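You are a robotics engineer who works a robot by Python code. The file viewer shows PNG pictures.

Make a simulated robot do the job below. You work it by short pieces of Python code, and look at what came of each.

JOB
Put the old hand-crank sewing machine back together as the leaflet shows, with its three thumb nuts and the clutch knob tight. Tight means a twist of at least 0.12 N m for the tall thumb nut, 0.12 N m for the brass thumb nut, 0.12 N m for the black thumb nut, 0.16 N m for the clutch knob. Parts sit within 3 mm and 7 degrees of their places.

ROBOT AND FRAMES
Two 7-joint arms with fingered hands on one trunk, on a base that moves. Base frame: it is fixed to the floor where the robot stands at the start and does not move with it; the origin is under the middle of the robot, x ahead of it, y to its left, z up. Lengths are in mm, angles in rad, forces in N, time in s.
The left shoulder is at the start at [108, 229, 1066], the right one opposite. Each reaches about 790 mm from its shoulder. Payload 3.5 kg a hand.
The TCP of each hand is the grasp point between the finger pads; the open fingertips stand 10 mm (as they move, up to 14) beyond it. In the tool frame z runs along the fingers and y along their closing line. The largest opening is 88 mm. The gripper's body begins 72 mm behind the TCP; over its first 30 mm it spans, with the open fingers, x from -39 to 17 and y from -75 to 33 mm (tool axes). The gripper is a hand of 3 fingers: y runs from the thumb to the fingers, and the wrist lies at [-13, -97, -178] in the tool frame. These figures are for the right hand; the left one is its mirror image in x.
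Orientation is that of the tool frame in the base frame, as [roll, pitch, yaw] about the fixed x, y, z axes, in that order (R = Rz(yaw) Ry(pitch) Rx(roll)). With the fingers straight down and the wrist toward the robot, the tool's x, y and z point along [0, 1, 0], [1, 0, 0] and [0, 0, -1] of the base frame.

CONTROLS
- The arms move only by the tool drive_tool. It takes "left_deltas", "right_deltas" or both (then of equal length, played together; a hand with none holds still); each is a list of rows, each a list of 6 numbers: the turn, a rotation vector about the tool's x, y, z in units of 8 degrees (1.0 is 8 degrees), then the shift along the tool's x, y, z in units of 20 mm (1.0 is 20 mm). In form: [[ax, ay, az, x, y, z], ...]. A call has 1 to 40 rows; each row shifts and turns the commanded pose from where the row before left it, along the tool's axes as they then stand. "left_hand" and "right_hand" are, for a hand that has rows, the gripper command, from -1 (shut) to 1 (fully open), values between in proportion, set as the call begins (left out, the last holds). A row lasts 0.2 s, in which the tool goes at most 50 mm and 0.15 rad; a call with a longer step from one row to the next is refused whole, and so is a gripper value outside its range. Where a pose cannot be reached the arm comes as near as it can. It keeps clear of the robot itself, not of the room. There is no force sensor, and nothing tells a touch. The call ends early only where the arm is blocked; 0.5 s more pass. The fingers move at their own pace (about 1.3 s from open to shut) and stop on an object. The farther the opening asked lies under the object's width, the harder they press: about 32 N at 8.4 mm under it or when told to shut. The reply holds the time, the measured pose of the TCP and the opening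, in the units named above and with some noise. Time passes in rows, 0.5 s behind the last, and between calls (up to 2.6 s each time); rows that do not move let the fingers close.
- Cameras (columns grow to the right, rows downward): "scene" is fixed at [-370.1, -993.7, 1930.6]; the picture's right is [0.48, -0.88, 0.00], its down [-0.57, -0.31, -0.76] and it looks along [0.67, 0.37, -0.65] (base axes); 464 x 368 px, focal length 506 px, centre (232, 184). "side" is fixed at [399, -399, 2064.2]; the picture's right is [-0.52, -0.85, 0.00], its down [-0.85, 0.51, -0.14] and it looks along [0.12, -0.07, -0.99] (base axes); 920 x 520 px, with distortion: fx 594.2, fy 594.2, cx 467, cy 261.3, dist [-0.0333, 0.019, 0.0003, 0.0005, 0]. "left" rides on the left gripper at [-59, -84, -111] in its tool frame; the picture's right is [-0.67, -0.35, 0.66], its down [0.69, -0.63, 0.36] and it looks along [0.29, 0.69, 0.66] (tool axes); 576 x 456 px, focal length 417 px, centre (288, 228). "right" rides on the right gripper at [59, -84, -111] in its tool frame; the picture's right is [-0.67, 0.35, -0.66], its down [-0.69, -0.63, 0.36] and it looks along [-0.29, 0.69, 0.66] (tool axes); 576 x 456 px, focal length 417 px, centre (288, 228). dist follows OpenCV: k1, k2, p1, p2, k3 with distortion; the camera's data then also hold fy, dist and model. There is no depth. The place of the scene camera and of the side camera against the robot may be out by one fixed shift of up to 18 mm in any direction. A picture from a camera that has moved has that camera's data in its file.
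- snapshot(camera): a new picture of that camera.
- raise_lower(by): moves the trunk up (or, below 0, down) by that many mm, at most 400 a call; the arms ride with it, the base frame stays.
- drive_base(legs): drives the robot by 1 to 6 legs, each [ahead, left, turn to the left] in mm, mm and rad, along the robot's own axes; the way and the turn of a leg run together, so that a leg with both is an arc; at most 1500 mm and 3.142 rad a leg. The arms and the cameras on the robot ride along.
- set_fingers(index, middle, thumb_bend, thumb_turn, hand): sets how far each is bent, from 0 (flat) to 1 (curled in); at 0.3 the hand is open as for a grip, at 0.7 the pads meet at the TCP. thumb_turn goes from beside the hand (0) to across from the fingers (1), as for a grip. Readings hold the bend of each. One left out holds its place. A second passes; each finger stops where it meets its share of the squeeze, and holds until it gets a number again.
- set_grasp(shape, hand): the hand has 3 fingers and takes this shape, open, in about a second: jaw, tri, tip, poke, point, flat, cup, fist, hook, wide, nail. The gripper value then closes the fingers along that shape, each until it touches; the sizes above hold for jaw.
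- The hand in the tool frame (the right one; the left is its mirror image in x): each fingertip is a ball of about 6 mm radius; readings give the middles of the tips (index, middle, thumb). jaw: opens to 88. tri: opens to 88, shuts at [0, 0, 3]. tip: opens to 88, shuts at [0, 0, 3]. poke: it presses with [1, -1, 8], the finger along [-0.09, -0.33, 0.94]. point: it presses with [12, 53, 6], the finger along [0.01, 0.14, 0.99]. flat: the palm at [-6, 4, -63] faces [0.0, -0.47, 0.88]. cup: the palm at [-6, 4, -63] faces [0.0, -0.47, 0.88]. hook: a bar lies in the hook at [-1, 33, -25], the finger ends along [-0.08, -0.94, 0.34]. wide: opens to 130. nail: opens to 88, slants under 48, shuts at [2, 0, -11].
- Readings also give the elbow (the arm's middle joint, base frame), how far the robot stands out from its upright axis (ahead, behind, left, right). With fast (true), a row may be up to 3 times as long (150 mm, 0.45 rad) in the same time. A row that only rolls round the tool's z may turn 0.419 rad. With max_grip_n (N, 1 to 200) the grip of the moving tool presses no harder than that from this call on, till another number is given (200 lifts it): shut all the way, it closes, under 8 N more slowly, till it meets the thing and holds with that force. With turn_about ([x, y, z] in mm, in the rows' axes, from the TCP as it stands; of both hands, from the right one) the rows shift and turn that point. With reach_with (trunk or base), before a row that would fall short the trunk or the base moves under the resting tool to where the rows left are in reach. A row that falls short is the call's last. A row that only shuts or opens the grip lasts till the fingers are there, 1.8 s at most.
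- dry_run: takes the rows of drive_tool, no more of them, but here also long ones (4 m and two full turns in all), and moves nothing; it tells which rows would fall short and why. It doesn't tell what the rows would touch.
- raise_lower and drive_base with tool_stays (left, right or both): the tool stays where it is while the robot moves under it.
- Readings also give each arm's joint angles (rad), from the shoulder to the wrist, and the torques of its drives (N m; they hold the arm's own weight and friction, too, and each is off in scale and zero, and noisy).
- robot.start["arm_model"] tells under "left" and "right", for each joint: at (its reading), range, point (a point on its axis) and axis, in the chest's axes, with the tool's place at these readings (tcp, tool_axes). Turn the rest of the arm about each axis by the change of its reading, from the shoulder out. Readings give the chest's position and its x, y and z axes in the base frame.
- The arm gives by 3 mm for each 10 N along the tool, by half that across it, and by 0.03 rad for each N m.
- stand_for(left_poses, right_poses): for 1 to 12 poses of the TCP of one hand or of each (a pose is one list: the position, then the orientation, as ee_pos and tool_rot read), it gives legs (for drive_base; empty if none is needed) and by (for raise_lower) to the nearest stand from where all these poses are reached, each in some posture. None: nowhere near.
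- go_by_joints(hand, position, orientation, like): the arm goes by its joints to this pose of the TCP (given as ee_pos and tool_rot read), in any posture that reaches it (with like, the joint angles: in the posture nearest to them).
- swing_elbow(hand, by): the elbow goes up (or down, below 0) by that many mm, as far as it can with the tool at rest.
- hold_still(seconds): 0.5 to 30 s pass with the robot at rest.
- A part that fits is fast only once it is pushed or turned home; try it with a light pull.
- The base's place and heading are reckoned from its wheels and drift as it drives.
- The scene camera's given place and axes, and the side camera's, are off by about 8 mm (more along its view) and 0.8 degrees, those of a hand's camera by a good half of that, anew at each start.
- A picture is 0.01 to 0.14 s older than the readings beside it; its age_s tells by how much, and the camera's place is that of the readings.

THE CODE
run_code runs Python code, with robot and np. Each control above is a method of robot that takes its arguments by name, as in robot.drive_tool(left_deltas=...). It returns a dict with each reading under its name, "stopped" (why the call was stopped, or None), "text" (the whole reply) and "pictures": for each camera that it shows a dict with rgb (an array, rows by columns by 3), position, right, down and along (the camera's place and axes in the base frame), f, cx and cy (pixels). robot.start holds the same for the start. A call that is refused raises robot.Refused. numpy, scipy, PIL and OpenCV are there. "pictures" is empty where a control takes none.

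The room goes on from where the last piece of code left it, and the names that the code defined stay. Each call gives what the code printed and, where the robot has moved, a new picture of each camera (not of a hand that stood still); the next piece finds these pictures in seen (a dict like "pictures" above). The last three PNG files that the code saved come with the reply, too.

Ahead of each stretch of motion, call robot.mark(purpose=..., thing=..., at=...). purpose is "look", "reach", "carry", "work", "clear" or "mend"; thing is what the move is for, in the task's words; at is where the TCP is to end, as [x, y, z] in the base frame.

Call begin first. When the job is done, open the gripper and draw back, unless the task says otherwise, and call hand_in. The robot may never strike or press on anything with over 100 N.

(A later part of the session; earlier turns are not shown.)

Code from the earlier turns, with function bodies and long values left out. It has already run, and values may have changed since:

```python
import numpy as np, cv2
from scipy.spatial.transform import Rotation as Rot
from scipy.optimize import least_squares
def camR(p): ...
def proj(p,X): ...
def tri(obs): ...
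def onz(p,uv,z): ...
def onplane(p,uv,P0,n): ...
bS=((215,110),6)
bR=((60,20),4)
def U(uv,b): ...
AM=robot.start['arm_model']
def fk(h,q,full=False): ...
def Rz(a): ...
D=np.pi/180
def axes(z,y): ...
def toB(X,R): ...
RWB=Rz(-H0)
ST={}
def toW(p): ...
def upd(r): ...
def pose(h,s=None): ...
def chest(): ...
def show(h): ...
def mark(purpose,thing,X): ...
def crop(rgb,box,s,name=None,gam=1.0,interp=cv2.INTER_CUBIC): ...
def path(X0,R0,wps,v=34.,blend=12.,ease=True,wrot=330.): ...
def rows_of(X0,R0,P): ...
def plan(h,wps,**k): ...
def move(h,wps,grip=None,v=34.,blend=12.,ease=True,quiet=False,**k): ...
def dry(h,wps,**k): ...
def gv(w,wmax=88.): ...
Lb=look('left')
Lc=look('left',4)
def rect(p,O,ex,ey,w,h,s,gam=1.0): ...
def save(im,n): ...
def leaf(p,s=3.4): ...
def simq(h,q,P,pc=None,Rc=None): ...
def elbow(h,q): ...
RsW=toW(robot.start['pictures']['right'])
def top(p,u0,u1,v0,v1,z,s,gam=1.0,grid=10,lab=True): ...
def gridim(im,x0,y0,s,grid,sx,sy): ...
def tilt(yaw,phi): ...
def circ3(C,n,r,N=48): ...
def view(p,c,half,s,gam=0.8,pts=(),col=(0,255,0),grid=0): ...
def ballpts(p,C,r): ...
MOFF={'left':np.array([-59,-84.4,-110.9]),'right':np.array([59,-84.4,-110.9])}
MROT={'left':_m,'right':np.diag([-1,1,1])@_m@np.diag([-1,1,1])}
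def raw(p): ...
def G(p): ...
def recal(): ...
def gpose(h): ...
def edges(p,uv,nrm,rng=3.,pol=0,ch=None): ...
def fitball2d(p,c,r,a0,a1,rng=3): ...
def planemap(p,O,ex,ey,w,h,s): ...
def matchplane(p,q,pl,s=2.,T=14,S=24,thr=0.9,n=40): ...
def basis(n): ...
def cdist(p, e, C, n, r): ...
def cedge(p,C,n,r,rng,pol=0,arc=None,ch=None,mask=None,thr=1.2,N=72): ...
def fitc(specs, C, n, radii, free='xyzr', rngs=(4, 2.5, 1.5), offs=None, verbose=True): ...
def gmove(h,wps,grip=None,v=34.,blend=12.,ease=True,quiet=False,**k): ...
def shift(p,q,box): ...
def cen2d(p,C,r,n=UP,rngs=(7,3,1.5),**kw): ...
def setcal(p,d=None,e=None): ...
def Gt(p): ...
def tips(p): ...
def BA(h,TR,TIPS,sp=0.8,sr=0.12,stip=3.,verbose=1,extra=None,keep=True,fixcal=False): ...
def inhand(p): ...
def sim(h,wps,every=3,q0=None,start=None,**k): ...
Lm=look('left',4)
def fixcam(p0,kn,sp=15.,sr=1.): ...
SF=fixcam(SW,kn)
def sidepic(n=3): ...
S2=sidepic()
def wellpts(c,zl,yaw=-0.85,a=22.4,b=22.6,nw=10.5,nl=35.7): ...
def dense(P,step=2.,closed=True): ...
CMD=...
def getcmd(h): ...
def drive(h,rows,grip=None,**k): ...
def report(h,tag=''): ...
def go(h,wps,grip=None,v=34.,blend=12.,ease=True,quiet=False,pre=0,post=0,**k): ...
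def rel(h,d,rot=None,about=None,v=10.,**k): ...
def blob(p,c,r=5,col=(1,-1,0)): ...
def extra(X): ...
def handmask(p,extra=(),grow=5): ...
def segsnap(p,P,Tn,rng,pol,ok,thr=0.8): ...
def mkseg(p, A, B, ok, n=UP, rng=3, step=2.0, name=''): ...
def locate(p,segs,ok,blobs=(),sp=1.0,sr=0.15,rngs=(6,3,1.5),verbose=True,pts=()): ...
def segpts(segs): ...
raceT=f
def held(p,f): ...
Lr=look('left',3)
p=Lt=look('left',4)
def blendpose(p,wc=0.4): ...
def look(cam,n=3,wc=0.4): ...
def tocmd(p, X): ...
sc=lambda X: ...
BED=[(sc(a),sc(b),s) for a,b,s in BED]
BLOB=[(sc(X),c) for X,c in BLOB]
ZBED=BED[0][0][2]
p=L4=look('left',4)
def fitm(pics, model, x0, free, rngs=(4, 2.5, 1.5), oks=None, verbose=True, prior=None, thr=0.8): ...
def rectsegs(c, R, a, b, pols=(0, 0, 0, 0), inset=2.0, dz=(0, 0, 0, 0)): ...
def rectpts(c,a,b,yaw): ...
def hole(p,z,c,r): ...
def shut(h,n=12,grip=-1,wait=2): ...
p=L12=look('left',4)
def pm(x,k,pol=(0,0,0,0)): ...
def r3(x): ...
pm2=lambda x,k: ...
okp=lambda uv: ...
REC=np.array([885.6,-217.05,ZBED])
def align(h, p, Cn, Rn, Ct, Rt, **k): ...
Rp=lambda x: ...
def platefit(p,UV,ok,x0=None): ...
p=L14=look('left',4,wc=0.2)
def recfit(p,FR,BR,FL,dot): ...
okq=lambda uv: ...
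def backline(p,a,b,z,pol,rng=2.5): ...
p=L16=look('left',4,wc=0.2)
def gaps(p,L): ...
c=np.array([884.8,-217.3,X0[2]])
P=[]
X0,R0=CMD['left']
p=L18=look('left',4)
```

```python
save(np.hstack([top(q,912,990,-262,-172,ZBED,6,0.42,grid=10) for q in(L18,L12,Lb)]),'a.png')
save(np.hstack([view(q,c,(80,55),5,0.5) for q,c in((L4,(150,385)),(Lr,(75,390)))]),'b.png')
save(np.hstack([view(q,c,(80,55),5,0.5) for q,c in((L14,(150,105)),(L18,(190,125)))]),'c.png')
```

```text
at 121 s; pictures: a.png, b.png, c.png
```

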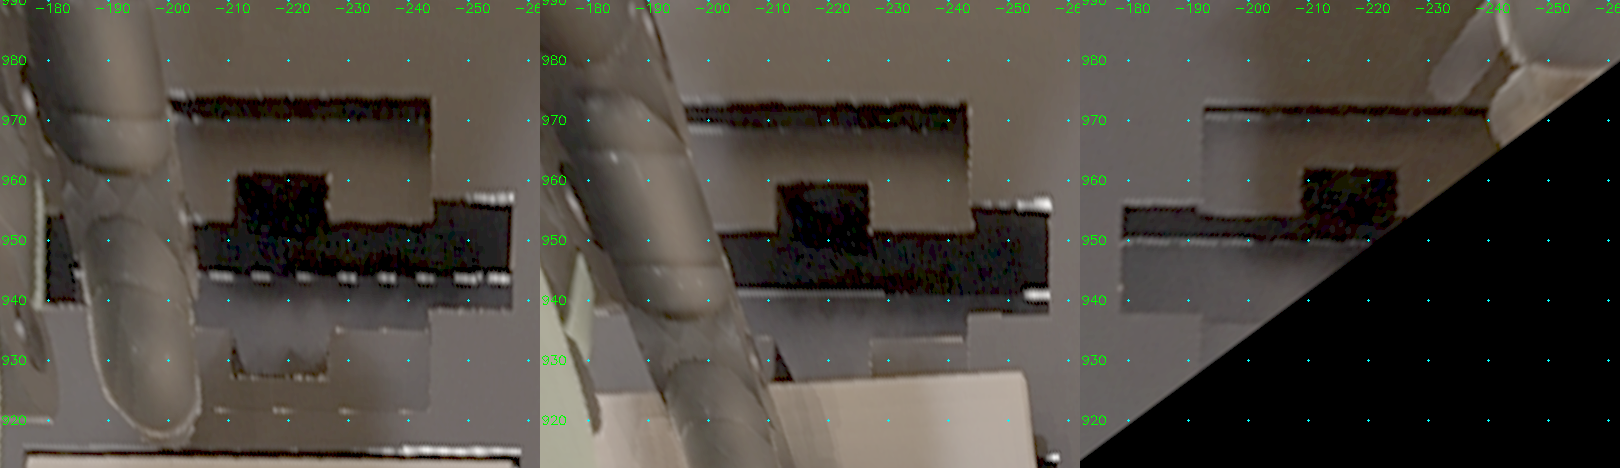

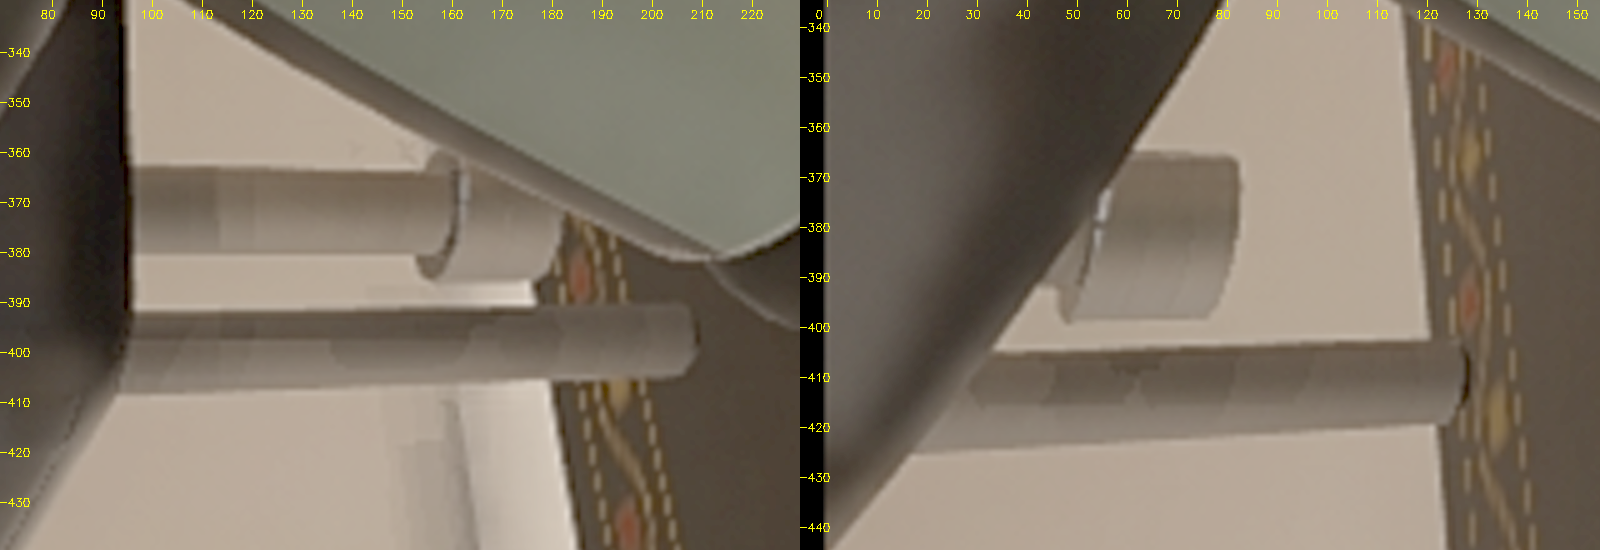

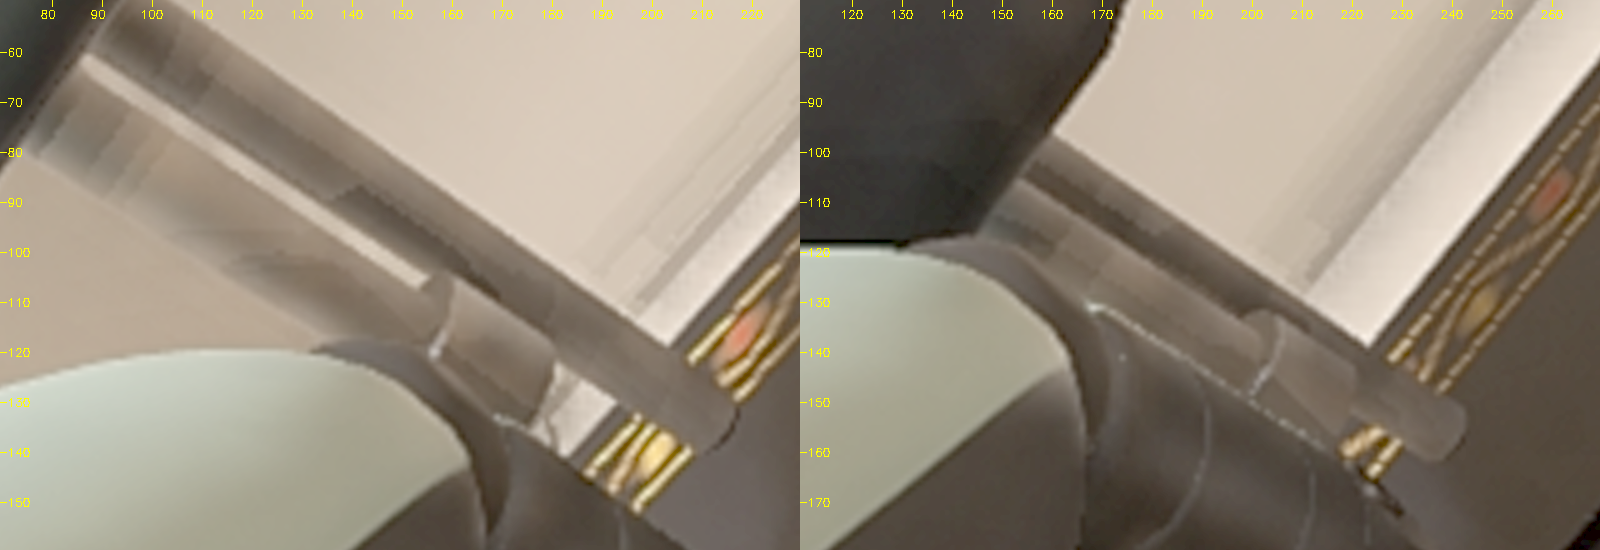

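```python
ok=handmask(Lr,[held(Lr,raceT)]);locate(Lr,BED,ok,BLOB,verbose=False)
print('presser end',*tri([(L4,(205.8,397.8)),(Lr,(125.3,411)),(L14,(213.2,134.3)),(L18,(238.8,155.5))]))
print('clamp top',*tri([(L4,(157.2,372.5)),(L14,(157.5,113.5)),(L18,(201.5,141.5))]))
print('clamp end',*tri([(L4,(178,374)),(Lr,(79.5,382)),(L14,(177.5,127))]))
print('head corner',onplane(L4,(96,395),(916,0,0),(1,0,0)),onplane(L18,(172,68),(0,-241,0),(0,1,0)))
for q,uv in((L18,(303,133)),(L18,(333.5,126)),(L18,(351.5,143.5)),(L18,(319,149.5)),(L18,(332,165.5)),(L18,(347.5,184))): print(onz(q,uv,ZBED).round(1),end=' ')
c=L18['position'];print(c)
for nm,ut,ub_ in[('recess',973.6,969.8),('slot',956.8,943.5)]:
    print(nm,'depth',(ut-ub_)/((ub_-c[0])/(c[2]-ZBED)))
for z in(851.5,):
    print([onz(L18,uv,z).round(1) for uv in[(291.3,169),(272,190),(296,228),(312.5,193)]])
save(view(L18,(300,180),(65,62),9,0.42),'a.png')
```

```text
presser end [ 958.48 -217.89  884.33] [0.09 0.07 0.19 0.3 ]
clamp top [ 941.59 -218.77  912.72] [0.49 0.33 0.68]
clamp end [ 941.98 -218.73  904.65] [0.36 0.42 0.17]
head corner [ 916.   -193.22  944.43] [ 902.43 -241.    950.23]
[ 973.4 -244.3  854.2] [ 957.4 -257.7  854.2] [ 938.3 -257.3  854.2] [ 953.7 -244.5  854.2] [ 938.2 -243.8  854.2] [ 921.9 -243.2  854.2] [ 786.62 -258.18  986.44]
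recess depth 2.744260431320605
slot depth 11.21513563889543
[array([ 963.9, -226.5,  851.5]), array([ 964.6, -210.8,  851.5]), array([ 930.1, -210.3,  851.5]), array([ 938.3, -227.5,  851.5])]
at 121 s; pictures: a.png
```

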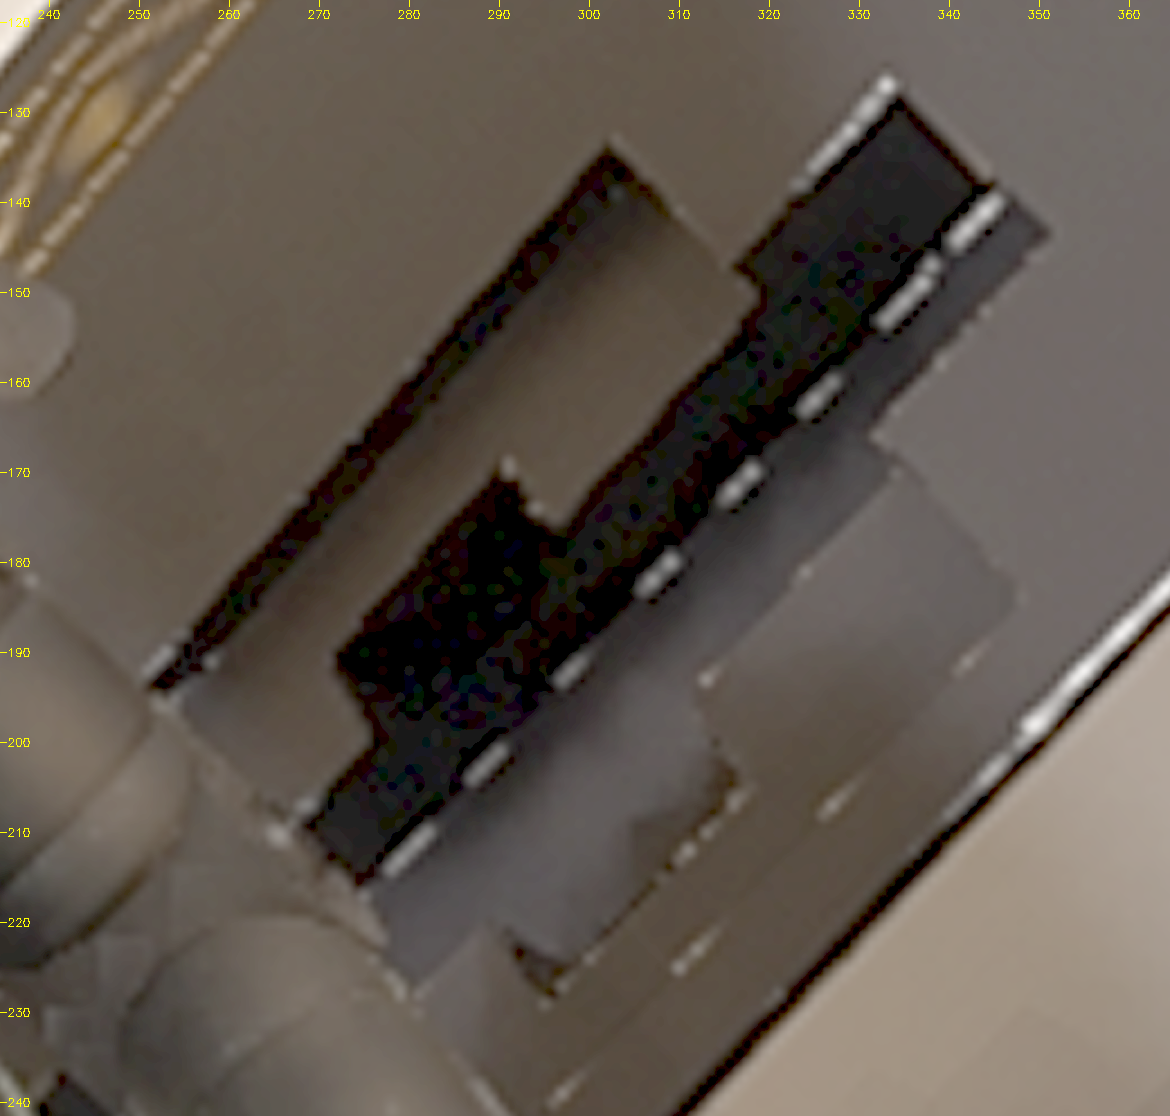

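```python
lib13=r'''
HS=np.array([(0,14,0,9),(0,-14,0,9),(2,26,-22,11),(0,-25,-22,11),(4,30,-48,15),(7,5,-40,14),(0,-38,-48,16),(3,10,-76,25),(3,-15,-92,28),(-5,-45,-72,21),(5,-40,-110,32),(13,-65,-135,43),(13,-97,-178,50),(-59,-84,-111,22),(-35,-80,-130,14)],float)
def hspheres(h,X,R,q=None):
    S=HS.copy()
    if h=='right': S[:,0]*=-1
    S[:,:3]=X+S[:,:3]@R.T
    if q is not None:
        e=elbow(h,q);w=S[12,:3];pc,Rc=chest();sh=Rc@fk(h,q,True)[2][1]+pc
        S=np.r_[S,[np.r_[w+(e-w)*t,45 if t<0.9 else 55] for t in(0.2,0.4,0.6,0.8,1)],[np.r_[e+(sh-e)*t,50] for t in(0.25,0.5)]]
    return S
def dbox(P,lo,hi): 
    d=np.maximum(np.array(lo)-P,P-np.array(hi));return np.linalg.norm(np.maximum(d,0),axis=1)+np.minimum(d.max(1),0)
def dcap(P,A,B,r):
    A=np.array(A,float);B=np.array(B,float);t=np.clip((P-A)@(B-A)/np.sum((B-A)**2),0,1);return np.linalg.norm(P-A-t[:,None]*(B-A),axis=1)-r
OBS={'table':lambda P:dbox(P,(740,-650,0),(1230,485,782)),'base':lambda P:dbox(P,(827,-545,780),(1052,-132,834)),'bed':lambda P:dbox(P,(842,-530,780),(1037,-146,854)),
'head':lambda P:dbox(P,(916,-242,945),(978,-193,1062)),'arm':lambda P:dcap(P,(945,-260,1022),(945,-450,1030),32),'pillar':lambda P:dcap(P,(944,-458,860),(944,-458,1040),42),
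'tstud':lambda P:dcap(P,(880,-270,1018),(920,-270,1018),5),'shaft':lambda P:dcap(P,(942,-490,1032),(942,-525,1032),9),
'shelf':lambda P:dbox(P,(895,-2000,1495),(1300,2000,1540)),'door':lambda P:495-P[:,1],'handle':lambda P:dcap(P,(545,462,995),(665,462,995),11),'back':lambda P:1215-P[:,0],
'leaflet':lambda P:np.where((P[:,1]>-130)&(P[:,1]<370)&(P[:,2]<1100),((np.array([1030,0,782])-P)@np.array([0.9,0,-0.43])),999)}
def clear(S,skip=()):
    o={k:(f(S[:,:3])-S[:,3]) for k,f in OBS.items() if k not in skip};k=min(o,key=lambda k:o[k].min());return round(float(o[k].min()),1),k,int(o[k].argmin())
def sdist(A,B): return (np.linalg.norm(A[:,None,:3]-B[None,:,:3],axis=2)-A[:,None,3]-B[None,:,3]).min()
def aim(h,c,target,uv,roll):
    # tool pose whose camera stands at c and sees target at pixel uv; roll about the line of sight
    d=np.array(target,float)-c;d/=np.linalg.norm(d);n=np.array([(uv[0]-288)/417.2,(uv[1]-228)/417.2,1]);n/=np.linalg.norm(n);nt=MROT[h].T@n
    A=axes(d,(0,0,1));B=axes(nt,(0,0,-1));R=A@Rz(roll*D)@B.T
    return np.array(c,float)-R@MOFF[h],R
'''
open('lib13.py','w').write(lib13); exec(lib13)
Tn_=np.array([947,-218,865.]);SL=np.r_[hspheres('left',np.array([947,-218,850.]),tilt(-90,45)),hspheres('left',np.array([890,-218,875.]),tilt(-90,45))]
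print('left at pocket',clear(hspheres('left',np.array([947,-218,862.]),tilt(-90,45)),skip=('bed',)))
rng=np.random.default_rng(1);cands=[];pc,Rc=chest();sh=Rc@np.array([37,-239,0])+pc
for i in range(20000):
    az=rng.uniform(35,80)*D;el=rng.uniform(18,45)*D;dist=rng.uniform(200,320)
    c=Tn_-dist*np.array([np.cos(az)*np.cos(el),np.sin(az)*np.cos(el),-np.sin(el)])
    uv=(rng.uniform(90,220),rng.uniform(90,300));roll=rng.uniform(-120,120)
    X,R=aim('right',c,Tn_,uv,roll);S=hspheres('right',X,R)
    w=np.linalg.norm(S[12,:3]-sh)
    if w<270 or w>560: continue
    cl=clear(S)[0]
    if cl<25: continue
    dl=sdist(S,SL)
    if dl<35: continue
    cands.append((dist-1.0*az/D,az/D,el/D,dist,uv,roll,X,R,cl,dl,w))
cands.sort(key=lambda a:a[0]);print(len(cands))
for a in cands[:12]:
    X0,R0=CMD['right'];o=simq('right',np.array(ST['right_joint angles']),path(X0,R0,[(a[6]+[0,0,150],a[7]),(a[6],a[7])]));q=o[-1][0];lo,hi=np.array(AM['right']['range']).T
    print(np.round(a[1:4]),np.round(a[4]),round(a[5]),a[6].round(),'z',a[7][:,2],'y',a[7][:,1],'cl',a[8],round(a[9]),round(a[10]),'err %.0f'%max(e for _,e in o),'m %.2f'%np.minimum(q-lo,hi-q).min(),clear(hspheres('right',a[6],a[7],q)))
```

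```text
left at pocket (7.6, 'head', 8)
261
[ 48.  44. 231.] [133. 221.] 77 [ 899. -310.  892.] z [-0.05  0.74 -0.67] y [ 0.97 -0.13 -0.21] cl 25.7 40 287 err 0 m 0.17 (25.7, 'bed', 0)
[ 45.  36. 236.] [157. 273.] 72 [ 910. -305.  900.] z [ 0.08  0.77 -0.64] y [0.99 0.   0.13] cl 27.6 36 286 err 0 m 0.17 (27.6, 'pillar', 8)
[ 41.  26. 235.] [153. 293.] 66 [ 910. -305.  895.] z [ 0.23  0.79 -0.57] y [ 0.92 -0.    0.38] cl 26.5 35 281 err 0 m 0.15 (26.5, 'bed', 1)
[ 62.  19. 259.] [188. 190.] -80 [ 914. -307.  950.] z [ 0.89  0.29 -0.36] y [-0.37  0.91 -0.17] cl 31.6 37 276 err 0 m 0.12 (31.6, 'arm', 6)
[ 48.  42. 248.] [176. 228.] 80 [ 891. -308.  904.] z [-0.09  0.78 -0.62] y [ 0.99 -0.02 -0.16] cl 27.9 38 292 err 0 m 0.19 (27.9, 'pillar', 8)
[ 68.  19. 267.] [165. 230.] -89 [ 899. -308.  949.] z [ 0.82  0.5  -0.28] y [-0.57  0.76 -0.31] cl 28.2 37 297 err 0 m 0.19 (12.7, 'table', 19)
[ 55.  45. 254.] [169. 114.] 84 [ 852. -318.  900.] z [-0.33  0.77 -0.54] y [ 0.85 -0.02 -0.53] cl 26.5 49 309 err 3 m 0.03 (26.5, 'pillar', 11)
[ 60.  42. 259.] [145. 157.] 114 [ 850. -311.  907.] z [-0.13  0.94 -0.33] y [ 0.68 -0.16 -0.72] cl 28.8 40 288 err 6 m 0.03 (28.8, 'bed', 2)
[ 46.  37. 247.] [154. 221.] 73 [ 887. -315.  892.] z [ 0.    0.78 -0.63] y [ 1.   -0.06 -0.07] cl 26.9 46 277 err 0 m 0.13 (26.9, 'pillar', 7)
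[ 59.  44. 261.] [191. 112.] 105 [ 841. -307.  914.] z [-0.3   0.9  -0.32] y [ 0.72 -0.01 -0.7 ] cl 34.1 36 307 err 11 m 0.03 (34.1, 'pillar', 11)
[ 55.  40. 259.] [209.  94.] 89 [ 838. -311.  898.] z [-0.37  0.83 -0.41] y [ 0.83  0.09 -0.56] cl 25.8 43 311 err 6 m 0.03 (25.8, 'bed', 2)
[ 48.  42. 252.] [186. 290.] 97 [ 901. -303.  917.] z [ 0.05  0.86 -0.52] y [ 0.99 -0.12 -0.1 ] cl 25.7 37 279 err 0 m 0.14 (25.7, 'arm', 7)
at 121 s; pictures: none, as the robot has not moved
```

```python
print('hub',*tri([(Lt,(250.5,17.5)),(SF,U((952,461),bS))]))
print('crank top',*tri([(SF,U((1108,447),bS)),(RsW,U((612,792),bR))]),'hub by same pair',tri([(SF,U((952,461),bS)),(RsW,U((518,693),bR))])[0])
print('pin top',*tri([(Lt,(156,65)),(Lc,(472,317))]))
save(np.hstack([view(Lc,(470,330),(90,95),4.4,0.6),view(Lt,(215,90),(90,95),4.4,0.6)]),'a.png')
save(np.hstack([top(Lc,930,1020,60,220,797,5,0.7),top(SF,905,995,215,375,799,5,0.7)]),'b.png')
```

```text
hub [868.71 134.42 819.84] [1.18 1.18]
crank top [868.8   78.98 854.13] [3.92 3.92] hub by same pair [868.35 140.26 816.08]
pin top [960.1  127.52 848.  ] [0.3 0.3]
at 121 s; pictures: a.png, b.png
```

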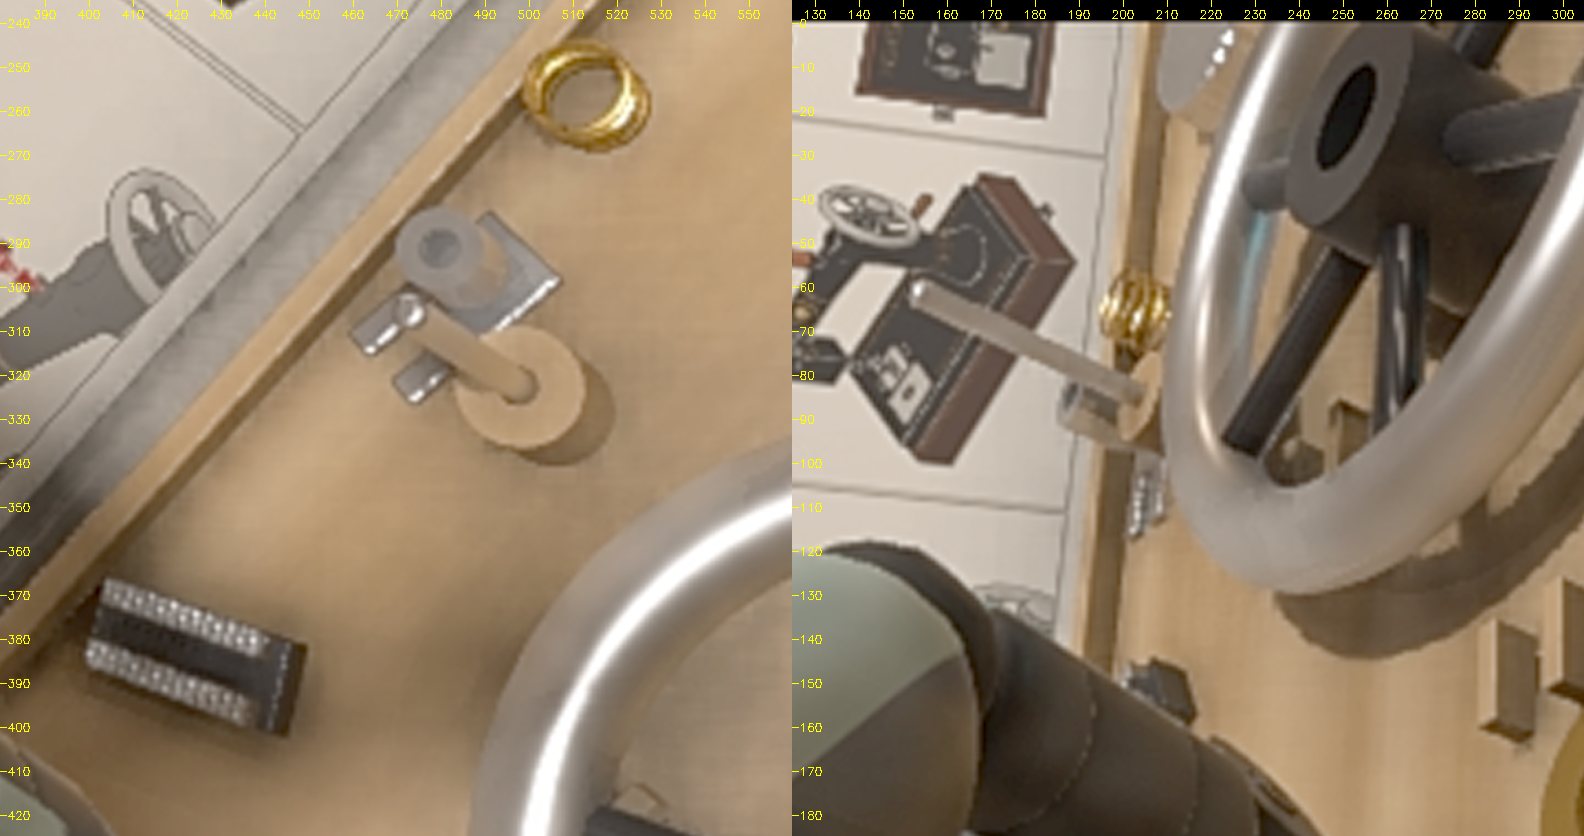

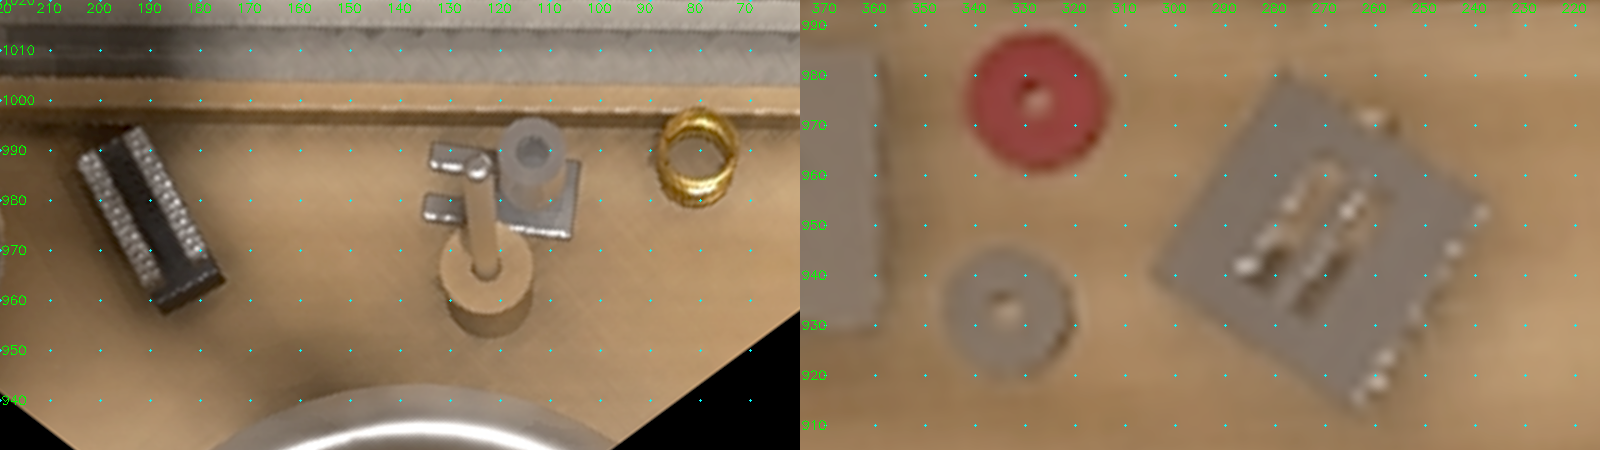

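```python
def dtorus(P,C,R,r):
    d=P-np.array(C);return np.hypot(np.hypot(d[:,0],d[:,1])-R,d[:,2])-r
OBS.update({'wheel':lambda P:np.minimum(dtorus(P,(869,135,811),60,7),dcap(P,(869,135,795),(869,135,810),16)),'crank':lambda P:dcap(P,(869,76,815),(869,76,852),9),
 'pin':lambda P:dcap(P,(960,125,795),(960,125,848),3),'spool':lambda P:dcap(P,(839,361,800),(839,361,820),17)})
S3=sidepic()
X,R=Gt(L18);c=L18['position']
ims=[view(S2,proj(S2,Lm['position']),22,9,0.6,[[Lm['position']],[Lm['position']+camR(Lm).T@np.array(a) for a in[(15,0,0),(0,15,0),(0,0,15),(0,0,-15),(0,0,-30)]]]),view(S3,proj(S3,c),22,9,0.6,[[c],[c+camR(L18).T@np.array(a) for a in[(15,0,0),(0,15,0),(0,0,15),(0,0,-15),(0,0,-30)]]])]
save(np.hstack(ims),'a.png')
for phi in(40,43,46):
    R=tilt(-62,phi);X=np.array([977,189.5,797])-3*R[:,2];S=hspheres('left',X,R)
    print(phi,clear(S[2:],skip=('table',)),'cam',S[13].round(),clear(hspheres('left',np.array([945,-218,864.]),tilt(-90.5,phi)),skip=('bed',)))
```

```text
40 (6.5, 'pin', 2) cam [833. 208. 846.  22.] (1.0, 'head', 8)
43 (5.2, 'pin', 2) cam [831. 207. 840.  22.] (5.5, 'head', 8)
46 (2.3, 'wheel', 11) cam [829. 206. 834.  22.] (10.0, 'head', 8)
at 121 s; pictures: a.png
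```

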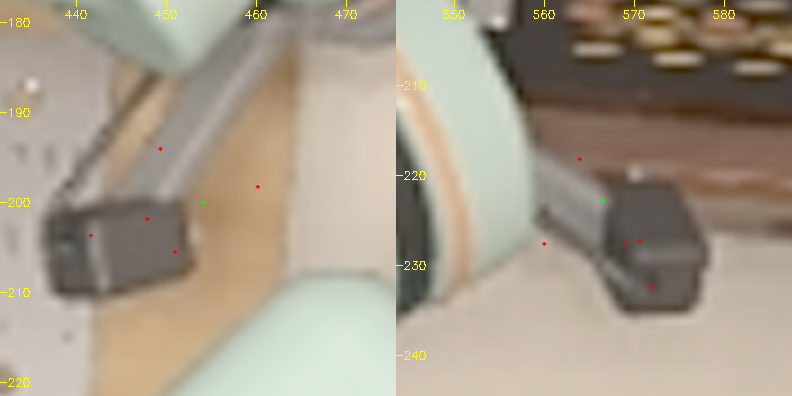

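```python
HS[13]=(-63,-94,-120,18)
def simc(h,wps,skip=(),other=None,q0=None,start=None,**k):
    X0,R0=start or CMD[h];P=path(X0,R0,wps,**k);q=np.array(ST[h+'_joint angles'] if q0 is None else q0);o=simq(h,q,P)
    Q=np.array([a for a,e in o]);lo,hi=np.array(AM[h]['range']).T
    cl=[clear(hspheres(h,X,R,qq),skip)+(i,) for i,((X,R),qq) in enumerate(zip(P,Q))];best={}
    for c in cl:
        if c[1] not in best or c[0]<best[c[1]][0]: best[c[1]]=c
    print(h,'rows',len(P),'maxerr',round(max(e for a,e in o),1),'dq',np.abs(np.diff(np.r_[[q],Q],axis=0)).max().round(2),'margin',np.minimum(Q-lo,hi-Q).min(0),'q',Q[-1],'elb',elbow(h,Q[-1]).round())
    print('   clear',[c for c in best.values() if c[0]<40], '' if other is None else 'other %.0f'%min(sdist(hspheres(h,X,R,qq),other) for (X,R),qq in zip(P,Q)))
    return P,Q
def go2(wl,wr,gl=None,gr=None,**k):
    Pl=path(*CMD['left'],wl,**k);Pr=path(*CMD['right'],wr,**k);n=max(len(Pl),len(Pr));assert n<=40
    rl=rows_of(*CMD['left'],Pl)+[[0]*6]*(n-len(Pl));rr=[[0]*6]*(n-len(Pr))+rows_of(*CMD['right'],Pr);a={}
    if gl is not None: a['left_hand']=gl
    if gr is not None: a['right_hand']=gr
    r=upd(robot.drive_tool(left_deltas=rl,right_deltas=rr,**a));CMD['left']=Pl[-1];CMD['right']=Pr[-1]
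    for h in('left','right'):
        if r.get('stopped') or np.linalg.norm(pose(h)[0]-CMD[h][0])>12: print('!!',r['text'][:300]);CMD[h]=getcmd(h)[:2]
        report(h);print('     elb',(RWB@np.array(ST[h+'_elbow'])).round(),'q',np.array(ST[h+'_joint angles']))
    return r
az,el=47*D,38*D
cR=Tn_-252*np.array([np.cos(az)*np.cos(el),np.sin(az)*np.cos(el),-np.sin(el)])
XR,RR=aim('right',cR,Tn_,(150,225),74);print(XR,RR.T)
WR=[((835,-440,1130),Rot.from_matrix(np.array([CMD['right'][1],RR])).mean([0.55,0.45]).as_matrix()),((850,-370,960),RR),(XR,RR)]
PR,QR=simc('right',WR,blend=30,other=SL)
Rd_=tilt(-62,43);Pd=np.array([977,189.5,796.3])
WL=[((872,-130,905),tilt(-25,5)),((930,0,925),tilt(-50,18)),((975,150,900),tilt(-60,36)),(Pd+[-3,0,42],Rd_)]
PL,QL=simc('left',WL+[(Pd-3*Rd_[:,2],Rd_)],blend=30,skip=('table',))
P2,Q2=simc('left',[(Pd+[0,0,60],Rd_),((970,130,905),tilt(-70,43)),((930,-20,915),tilt(-85,43)),((885,-150,900),tilt(-90,43)),((890,-218,880),tilt(-90.5,43)),((945,-218,866),tilt(-90.5,43)),((945,-218,852),tilt(-90.5,43))],blend=20,skip=('table','bed'),q0=QL[-1],start=PL[-1],other=hspheres('right',XR,RR,QR[-1]))
```

```text
[ 888.22 -319.28  897.28] [[ 0.1   0.63  0.77]
 [ 0.99 -0.06 -0.09]
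 [-0.01  0.77 -0.63]]
right rows 15 maxerr 0.2 dq 0.32 margin [1.67 0.32 1.84 0.12 0.03 0.39 1.03] q [ 0.55  0.26  0.55  2.38  2.04 -2.47  1.76] elb [ 655. -415.  760.]
   clear [(16.5, 'pillar', 7, 12), (18.4, 'table', 18, 14)] other 49
left rows 19 maxerr 0.2 dq 0.23 margin [0.97 0.78 1.17 0.13 1.12 0.83 0.39] q [ 0.67  1.56 -0.73  2.28  0.62 -0.75  0.37] elb [ 652.  429. 1023.]
   clear [(1.2, 'head', 4, 1), (-22.8, 'handle', 19, 18)] 
left rows 19 maxerr 0.2 dq 0.13 margin [1.46 0.86 1.42 0.04 1.66 1.22 2.38] q [ 1.46  0.48 -1.15  1.98  0.91 -1.38  0.4 ] elb [859. 163. 950.]
   clear [(-17.2, 'handle', 19, 0), (11.7, 'door', 19, 2), (9.0, 'base', 0, 18), (7.7, 'head', 8, 17)] other 49
at 121 s; pictures: none, as the robot has not moved
```

```python
mark('reach','the feed dog (trunk up, to keep the elbow over the door handle)',CMD['left'][0])
old={h:CMD[h] for h in CMD}
r=upd(robot.raise_lower(by=100,tool_stays='both'));print(r['text'][:60]);print(chest(),ST['trunk travel left (down, up)'])
for h in('left','right'):
    CMD[h]=getcmd(h)[:2];print(CMD[h][0]-old[h][0]);report(h);print((RWB@np.array(ST[h+'_elbow'])).round())
PR,QR=simc('right',WR,blend=30,other=SL)
WL=[((868,-195,890),CMD['left'][1]),((875,-110,910),tilt(-25,5)),((930,0,925),tilt(-50,18)),((975,150,900),tilt(-60,36)),(Pd+[-3,0,42],Rd_)]
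PL,QL=simc('left',WL+[(Pd-3*Rd_[:,2],Rd_)],blend=30,skip=('table',))
P2,Q2=simc('left',[(Pd+[0,0,60],Rd_),((970,130,905),tilt(-70,43)),((930,-20,915),tilt(-85,43)),((885,-150,900),tilt(-90,43)),((890,-218,880),tilt(-90.5,43)),((945,-218,866),tilt(-90.5,43)),((945,-218,852),tilt(-90.5,43))],blend=20,skip=('table','bed'),q0=QL[-1],start=PL[-1],other=hspheres('right',XR,RR,QR[-1]))
```

```text
clock: 123.1
left_ee_pos: [584.7, -683.0, 877.7]
left_tool_r
(array([ 466.54,  -98.51, 1149.5 ]), array([[ 0.99,  0.02,  0.14],
       [-0.02,  1.  , -0.  ],
       [-0.14,  0.  ,  0.99]])) [-228.0, 227.0]
[-0.24  0.7  -0.41]
left t 123.1 cmd [ 874.8 -210.6  879. ] rd [-0.6  0.6 -1.3] G [ 0.   1.2 -0.7] rot [0.3 0.1 0.2] w 20.3 tq [11.31, 3.83, 6.76, 1.2, -0.3, -0.2, 0.06]
[ 826.   81. 1130.]
[0. 0. 0.]
right t 123.1 cmd [ 837.1 -503.2 1269.4] rd [ 1.3 -1.7 -1.9] G [ 2.6 -2.6 -1.3] rot [-0.   0.1  0.1] w 87.4 tq [4.97, 9.6, 4.58, -2.41, -0.02, 0.18, 0.06]
[ 524. -607. 1280.]
right rows 15 maxerr 0.2 dq 0.15 margin [1.31 0.64 2.03 0.26 0.38 0.79 1.51] q [ 0.19  0.3   0.29  2.1   1.56 -1.76  1.07] elb [ 547. -433.  861.]
   clear [(16.5, 'pillar', 7, 12)] other 49
left rows 20 maxerr 0.1 dq 0.2 margin [1.32 0.68 1.   0.33 1.48 1.03 0.51] q [ 0.95  1.31 -1.45  1.93  0.03 -0.59  0.82] elb [ 675.  398. 1103.]
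   clear [(3.5, 'head', 4, 1), (5.2, 'pin', 4, 19)] 
left rows 19 maxerr 0.2 dq 0.12 margin [1.5  0.83 0.98 0.27 2.25 1.72 2.2 ] q [ 1.45  0.42 -1.58  1.69  0.55 -0.89  0.59] elb [ 822.  151. 1085.]
   clear [(5.5, 'pin', 4, 0), (9.0, 'base', 0, 18), (7.7, 'head', 8, 17)] other 49
at 123 s; pictures: scene, side
```

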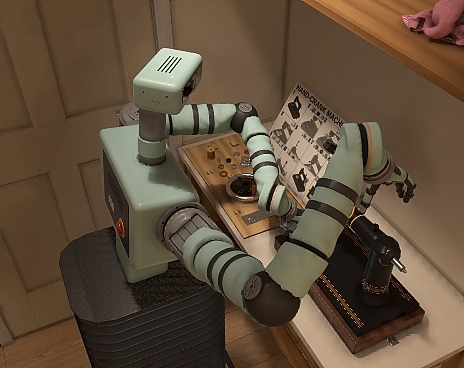

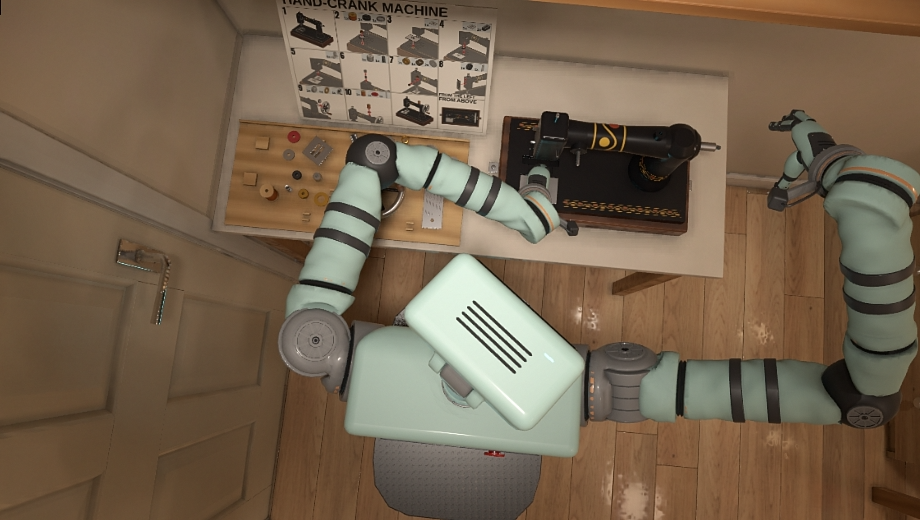

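```python
WL=[((862,-198,886),CMD['left'][1]),((872,-110,910),tilt(-25,5)),((930,0,925),tilt(-50,18)),((975,150,905),tilt(-60,36)),(Pd+[-3,0,52],Rd_)]
mark('reach','the feed dog (the right hand goes where its camera can watch the fit)',Pd+[-3,0,52])
r=go2(WL,WR,gr=-1,blend=25)
r=upd(robot.set_grasp(shape='tip',hand='left'))
p=L19=look('left',4);R1=look('right',4)
save(view(p,proj(p,Pd),(70,70),6,0.6,[dense(rectpts(np.r_[Pd[:2],789.2],16.5,7.5,28))]),'a.png')
save(view(R1,(170,228),(170,200),3,0.5),'b.png')
```

```text
left t 127.9 cmd [974.  189.5 848.3] rd [-0.3  1.4 -0.1] G [-1.7  1.6 -1. ] rot [ 0.1 -0.1 -0.1] w 20.3 tq [7.83, 7.99, 5.94, 1.83, -0.28, 0.0, 0.06]
     elb [ 669.  407. 1143.] q [ 1.07  1.42 -1.48  2.05  0.18 -0.61  0.75]
right t 127.9 cmd [ 888.2 -319.3  897.3] rd [ 0.1 -0.7 -1.1] G [-0.1 -0.3  1. ] rot [-0.2  0.   0.2] w 0.2 tq [5.23, 5.26, 1.65, 4.91, 0.31, 0.47, 0.07]
     elb [ 540. -449.  866.] q [ 0.17  0.36  0.26  2.1   1.57 -1.7   1.07]
at 129 s; pictures: scene, right, left, side, a.png, b.png
```

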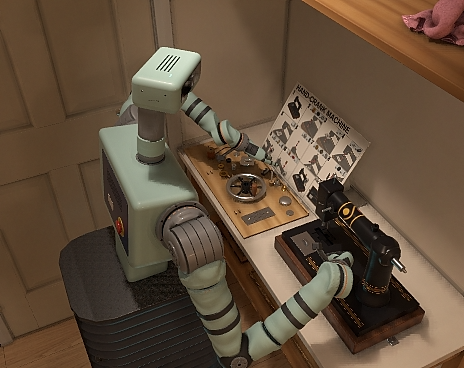

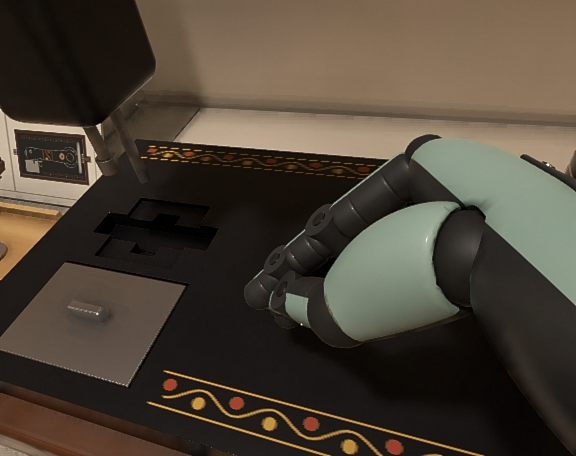

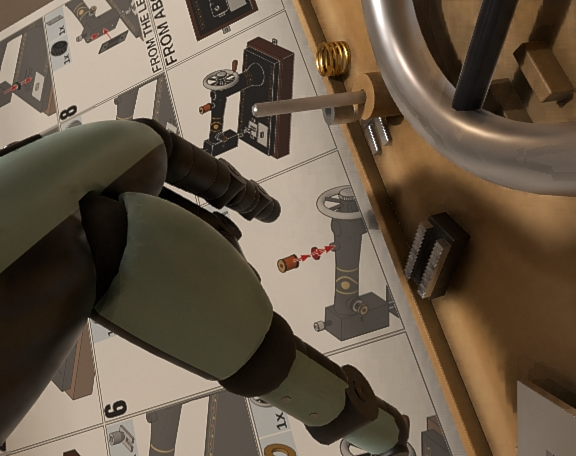

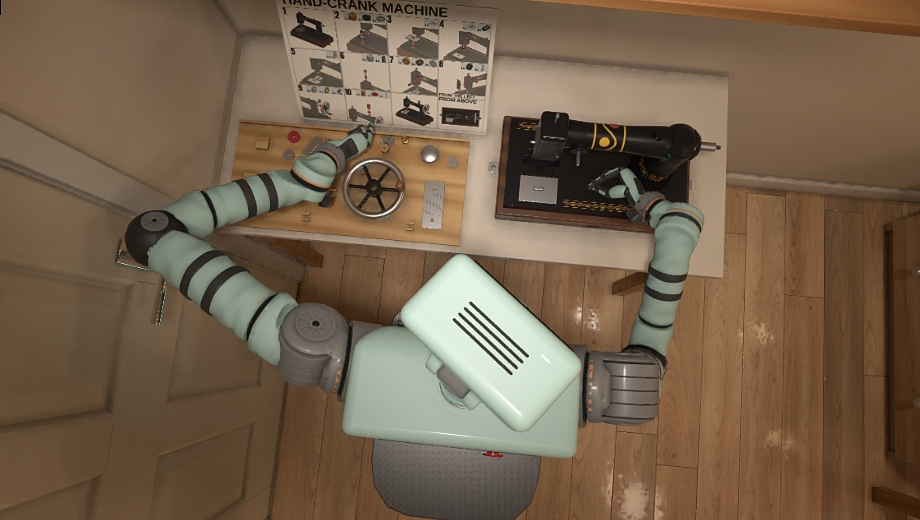

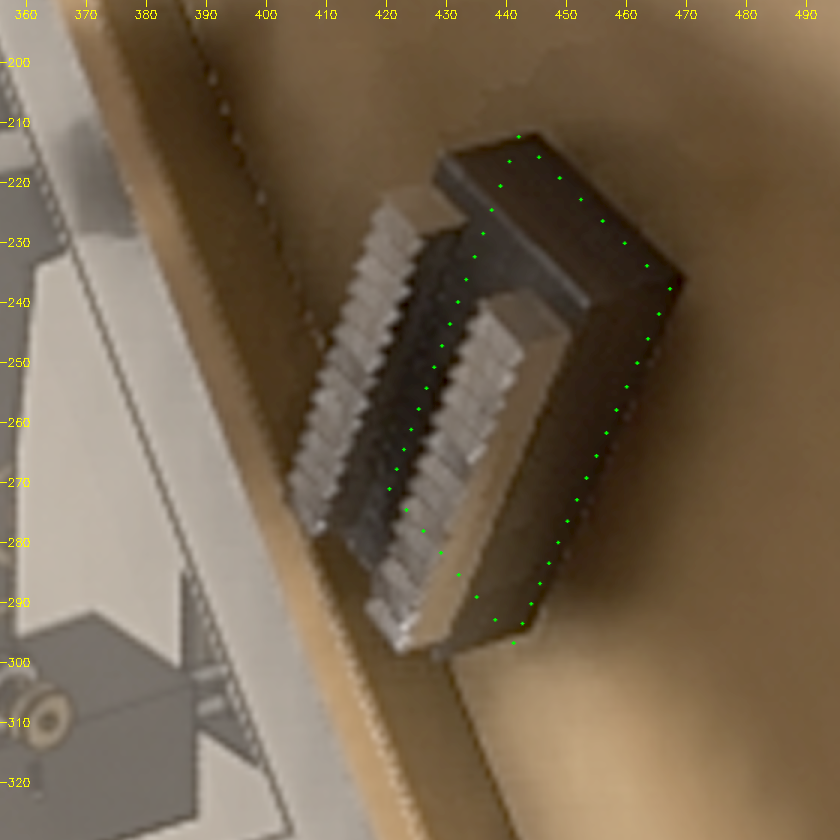

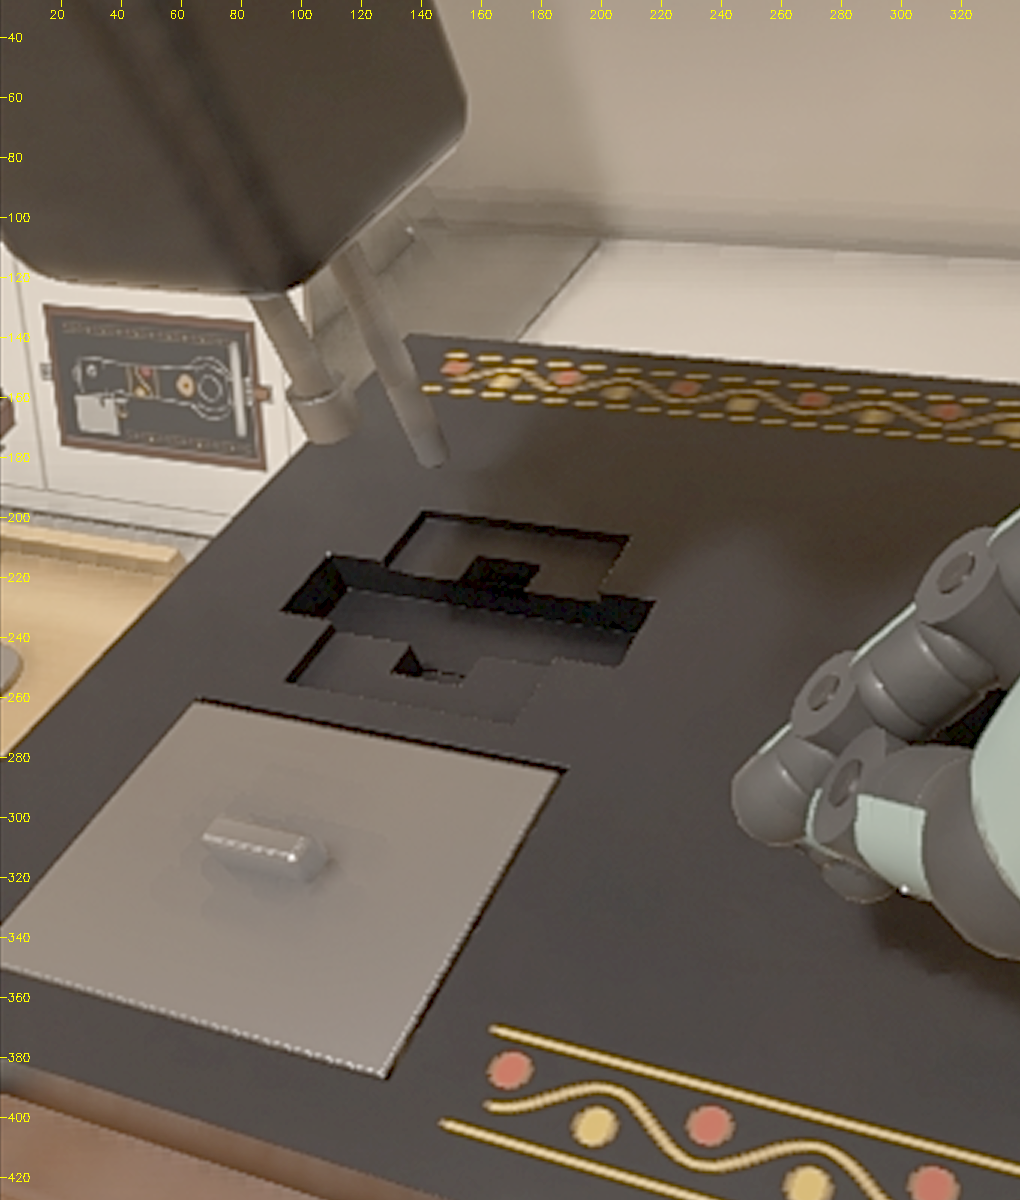

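```python
p=L19
DOGP={'bFR':(-1,-1,0),'bFL':(-1,1,0),'bBL':(1,1,0),'tFL':(-1,1,1),'tFR':(-1,-1,1),'tBL':(1,1,1)}
obs=[(L19,'bFR',(445,211.5)),(L19,'bFL',(470.3,236)),(L19,'bBL',(444.3,294.7)),(L19,'tFL',(454,240.5)),(L19,'tFR',(427.8,215.2)),(L19,'tBL',(428.7,299.7)),
     (Lc,'bFR',(449.5,381)),(Lc,'bFL',(445.3,402.3)),(Lc,'tFR',(445,379.7)),(Lc,'tFL',(440.5,401)),(Lc,'tBL',(398.3,386.5))]
def rr(x):
    o=[]
    for q,k,uv in obs:
        a,b,c=DOGP[k];X=x[:3]+Rz(x[3]*D)@[a*x[4],b*x[5],c*x[6]]+(x[7:10] if q is Lc else 0);o+=list((proj(q,X)-uv)/0.5)
    return np.r_[o,x[7:10]/1.2,(x[2]-789.2)/0.8]
f=least_squares(rr,[977,189.5,789.2,28,16.5,7.5,7.5,0,0,0]);print(f.x,(f.fun*0.5).round(1));dog=f.x
R=Rz(dog[3]*D)
for z in (10.5,11,11.5,12): print(z,[(R.T@(onz(p,uv,dog[2]+z)-dog[:3])).round(1)[:2].tolist() for uv in[(443,248.5),(436,239.5),(422.5,298.5),(408.5,279),(419.5,221.5)]])
print('pin top',*tri([(Lt,(156,65)),(Lc,(473,305.5)),(L19,(254,109.5))]))
```

```text
[975.63 189.53 788.57  28.6   16.19   7.43   7.48   1.38   1.03   1.07] [-0.2 -0.3 -0.   0.1  0.4  0.5 -1.1 -0.   0.5 -0.2  0.5  0.1  0.1  0.1 -0.5  0.2  0.3  0.1 -0.2  0.5  0.7 -0.9  0.6  0.4  0.4 -0.4]
10.5 [[-13.0, 7.3], [-13.5, 2.9], [15.1, 6.7], [14.5, -3.7], [-13.6, -7.6]]
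11 [[-13.6, 7.7], [-14.1, 3.3], [14.4, 7.1], [13.8, -3.2], [-14.2, -7.1]]
11.5 [[-14.1, 8.1], [-14.6, 3.8], [13.7, 7.6], [13.1, -2.7], [-14.7, -6.6]]
12 [[-14.7, 8.6], [-15.2, 4.3], [13.0, 8.0], [12.4, -2.2], [-15.2, -6.1]]
pin top [964.31 121.87 847.93] [2.13 0.32 2.32]
at 129 s; pictures: none, as the robot has not moved
```

```python
Rd_=tilt(-90+28.6,43)
Pg=np.array([975.7,189.5,795.2]);Xg=tocmd(p,Pg-Rd_@np.array([-0.3,-0.6,2.7]))
mark('reach','the feed dog',Xg)
r=go('left',[(Xg+[0,0,22],Rd_),(Xg,Rd_)],v=10,grip=gv(27),blend=0)
print(ST['left_fingertips'])
p=L20=look('left',3)
Rk=Rz(dog[3]*D);boxp=lambda c,R,a,b,h:np.concatenate([dense(c+np.array([(-a,b,z),(a,b,z),(a,-b,z),(-a,-b,z)])@R.T,2) for z in(0,h)])
save(view(p,(315,295),(60,60),6,0.55,[boxp(dog[:3],Rk,16.2,7.45,7.5),np.r_[ballpts(p,tips(p)[0],6),ballpts(p,tips(p)[2],6)]]),'a.png')
```

```text
left t 130.8 cmd [975.3 187.3 797.7] rd [-1.1  0.3 -0.5] G [-0.4  1.1 -0.3] rot [ 0.  -0.  -0.1] w 29.1 tq [8.02, 8.95, 5.86, 1.76, -0.25, 0.04, 0.05]
     elb [ 676.  399. 1103.] q [ 0.96  1.31 -1.46  1.94  0.02 -0.61  0.84]
[[-0.2, 19.1, 2.7], [7.2, -3.1, -39.4], [0.4, -20.2, 2.6]]
at 131 s; pictures: scene, left, side, a.png
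```

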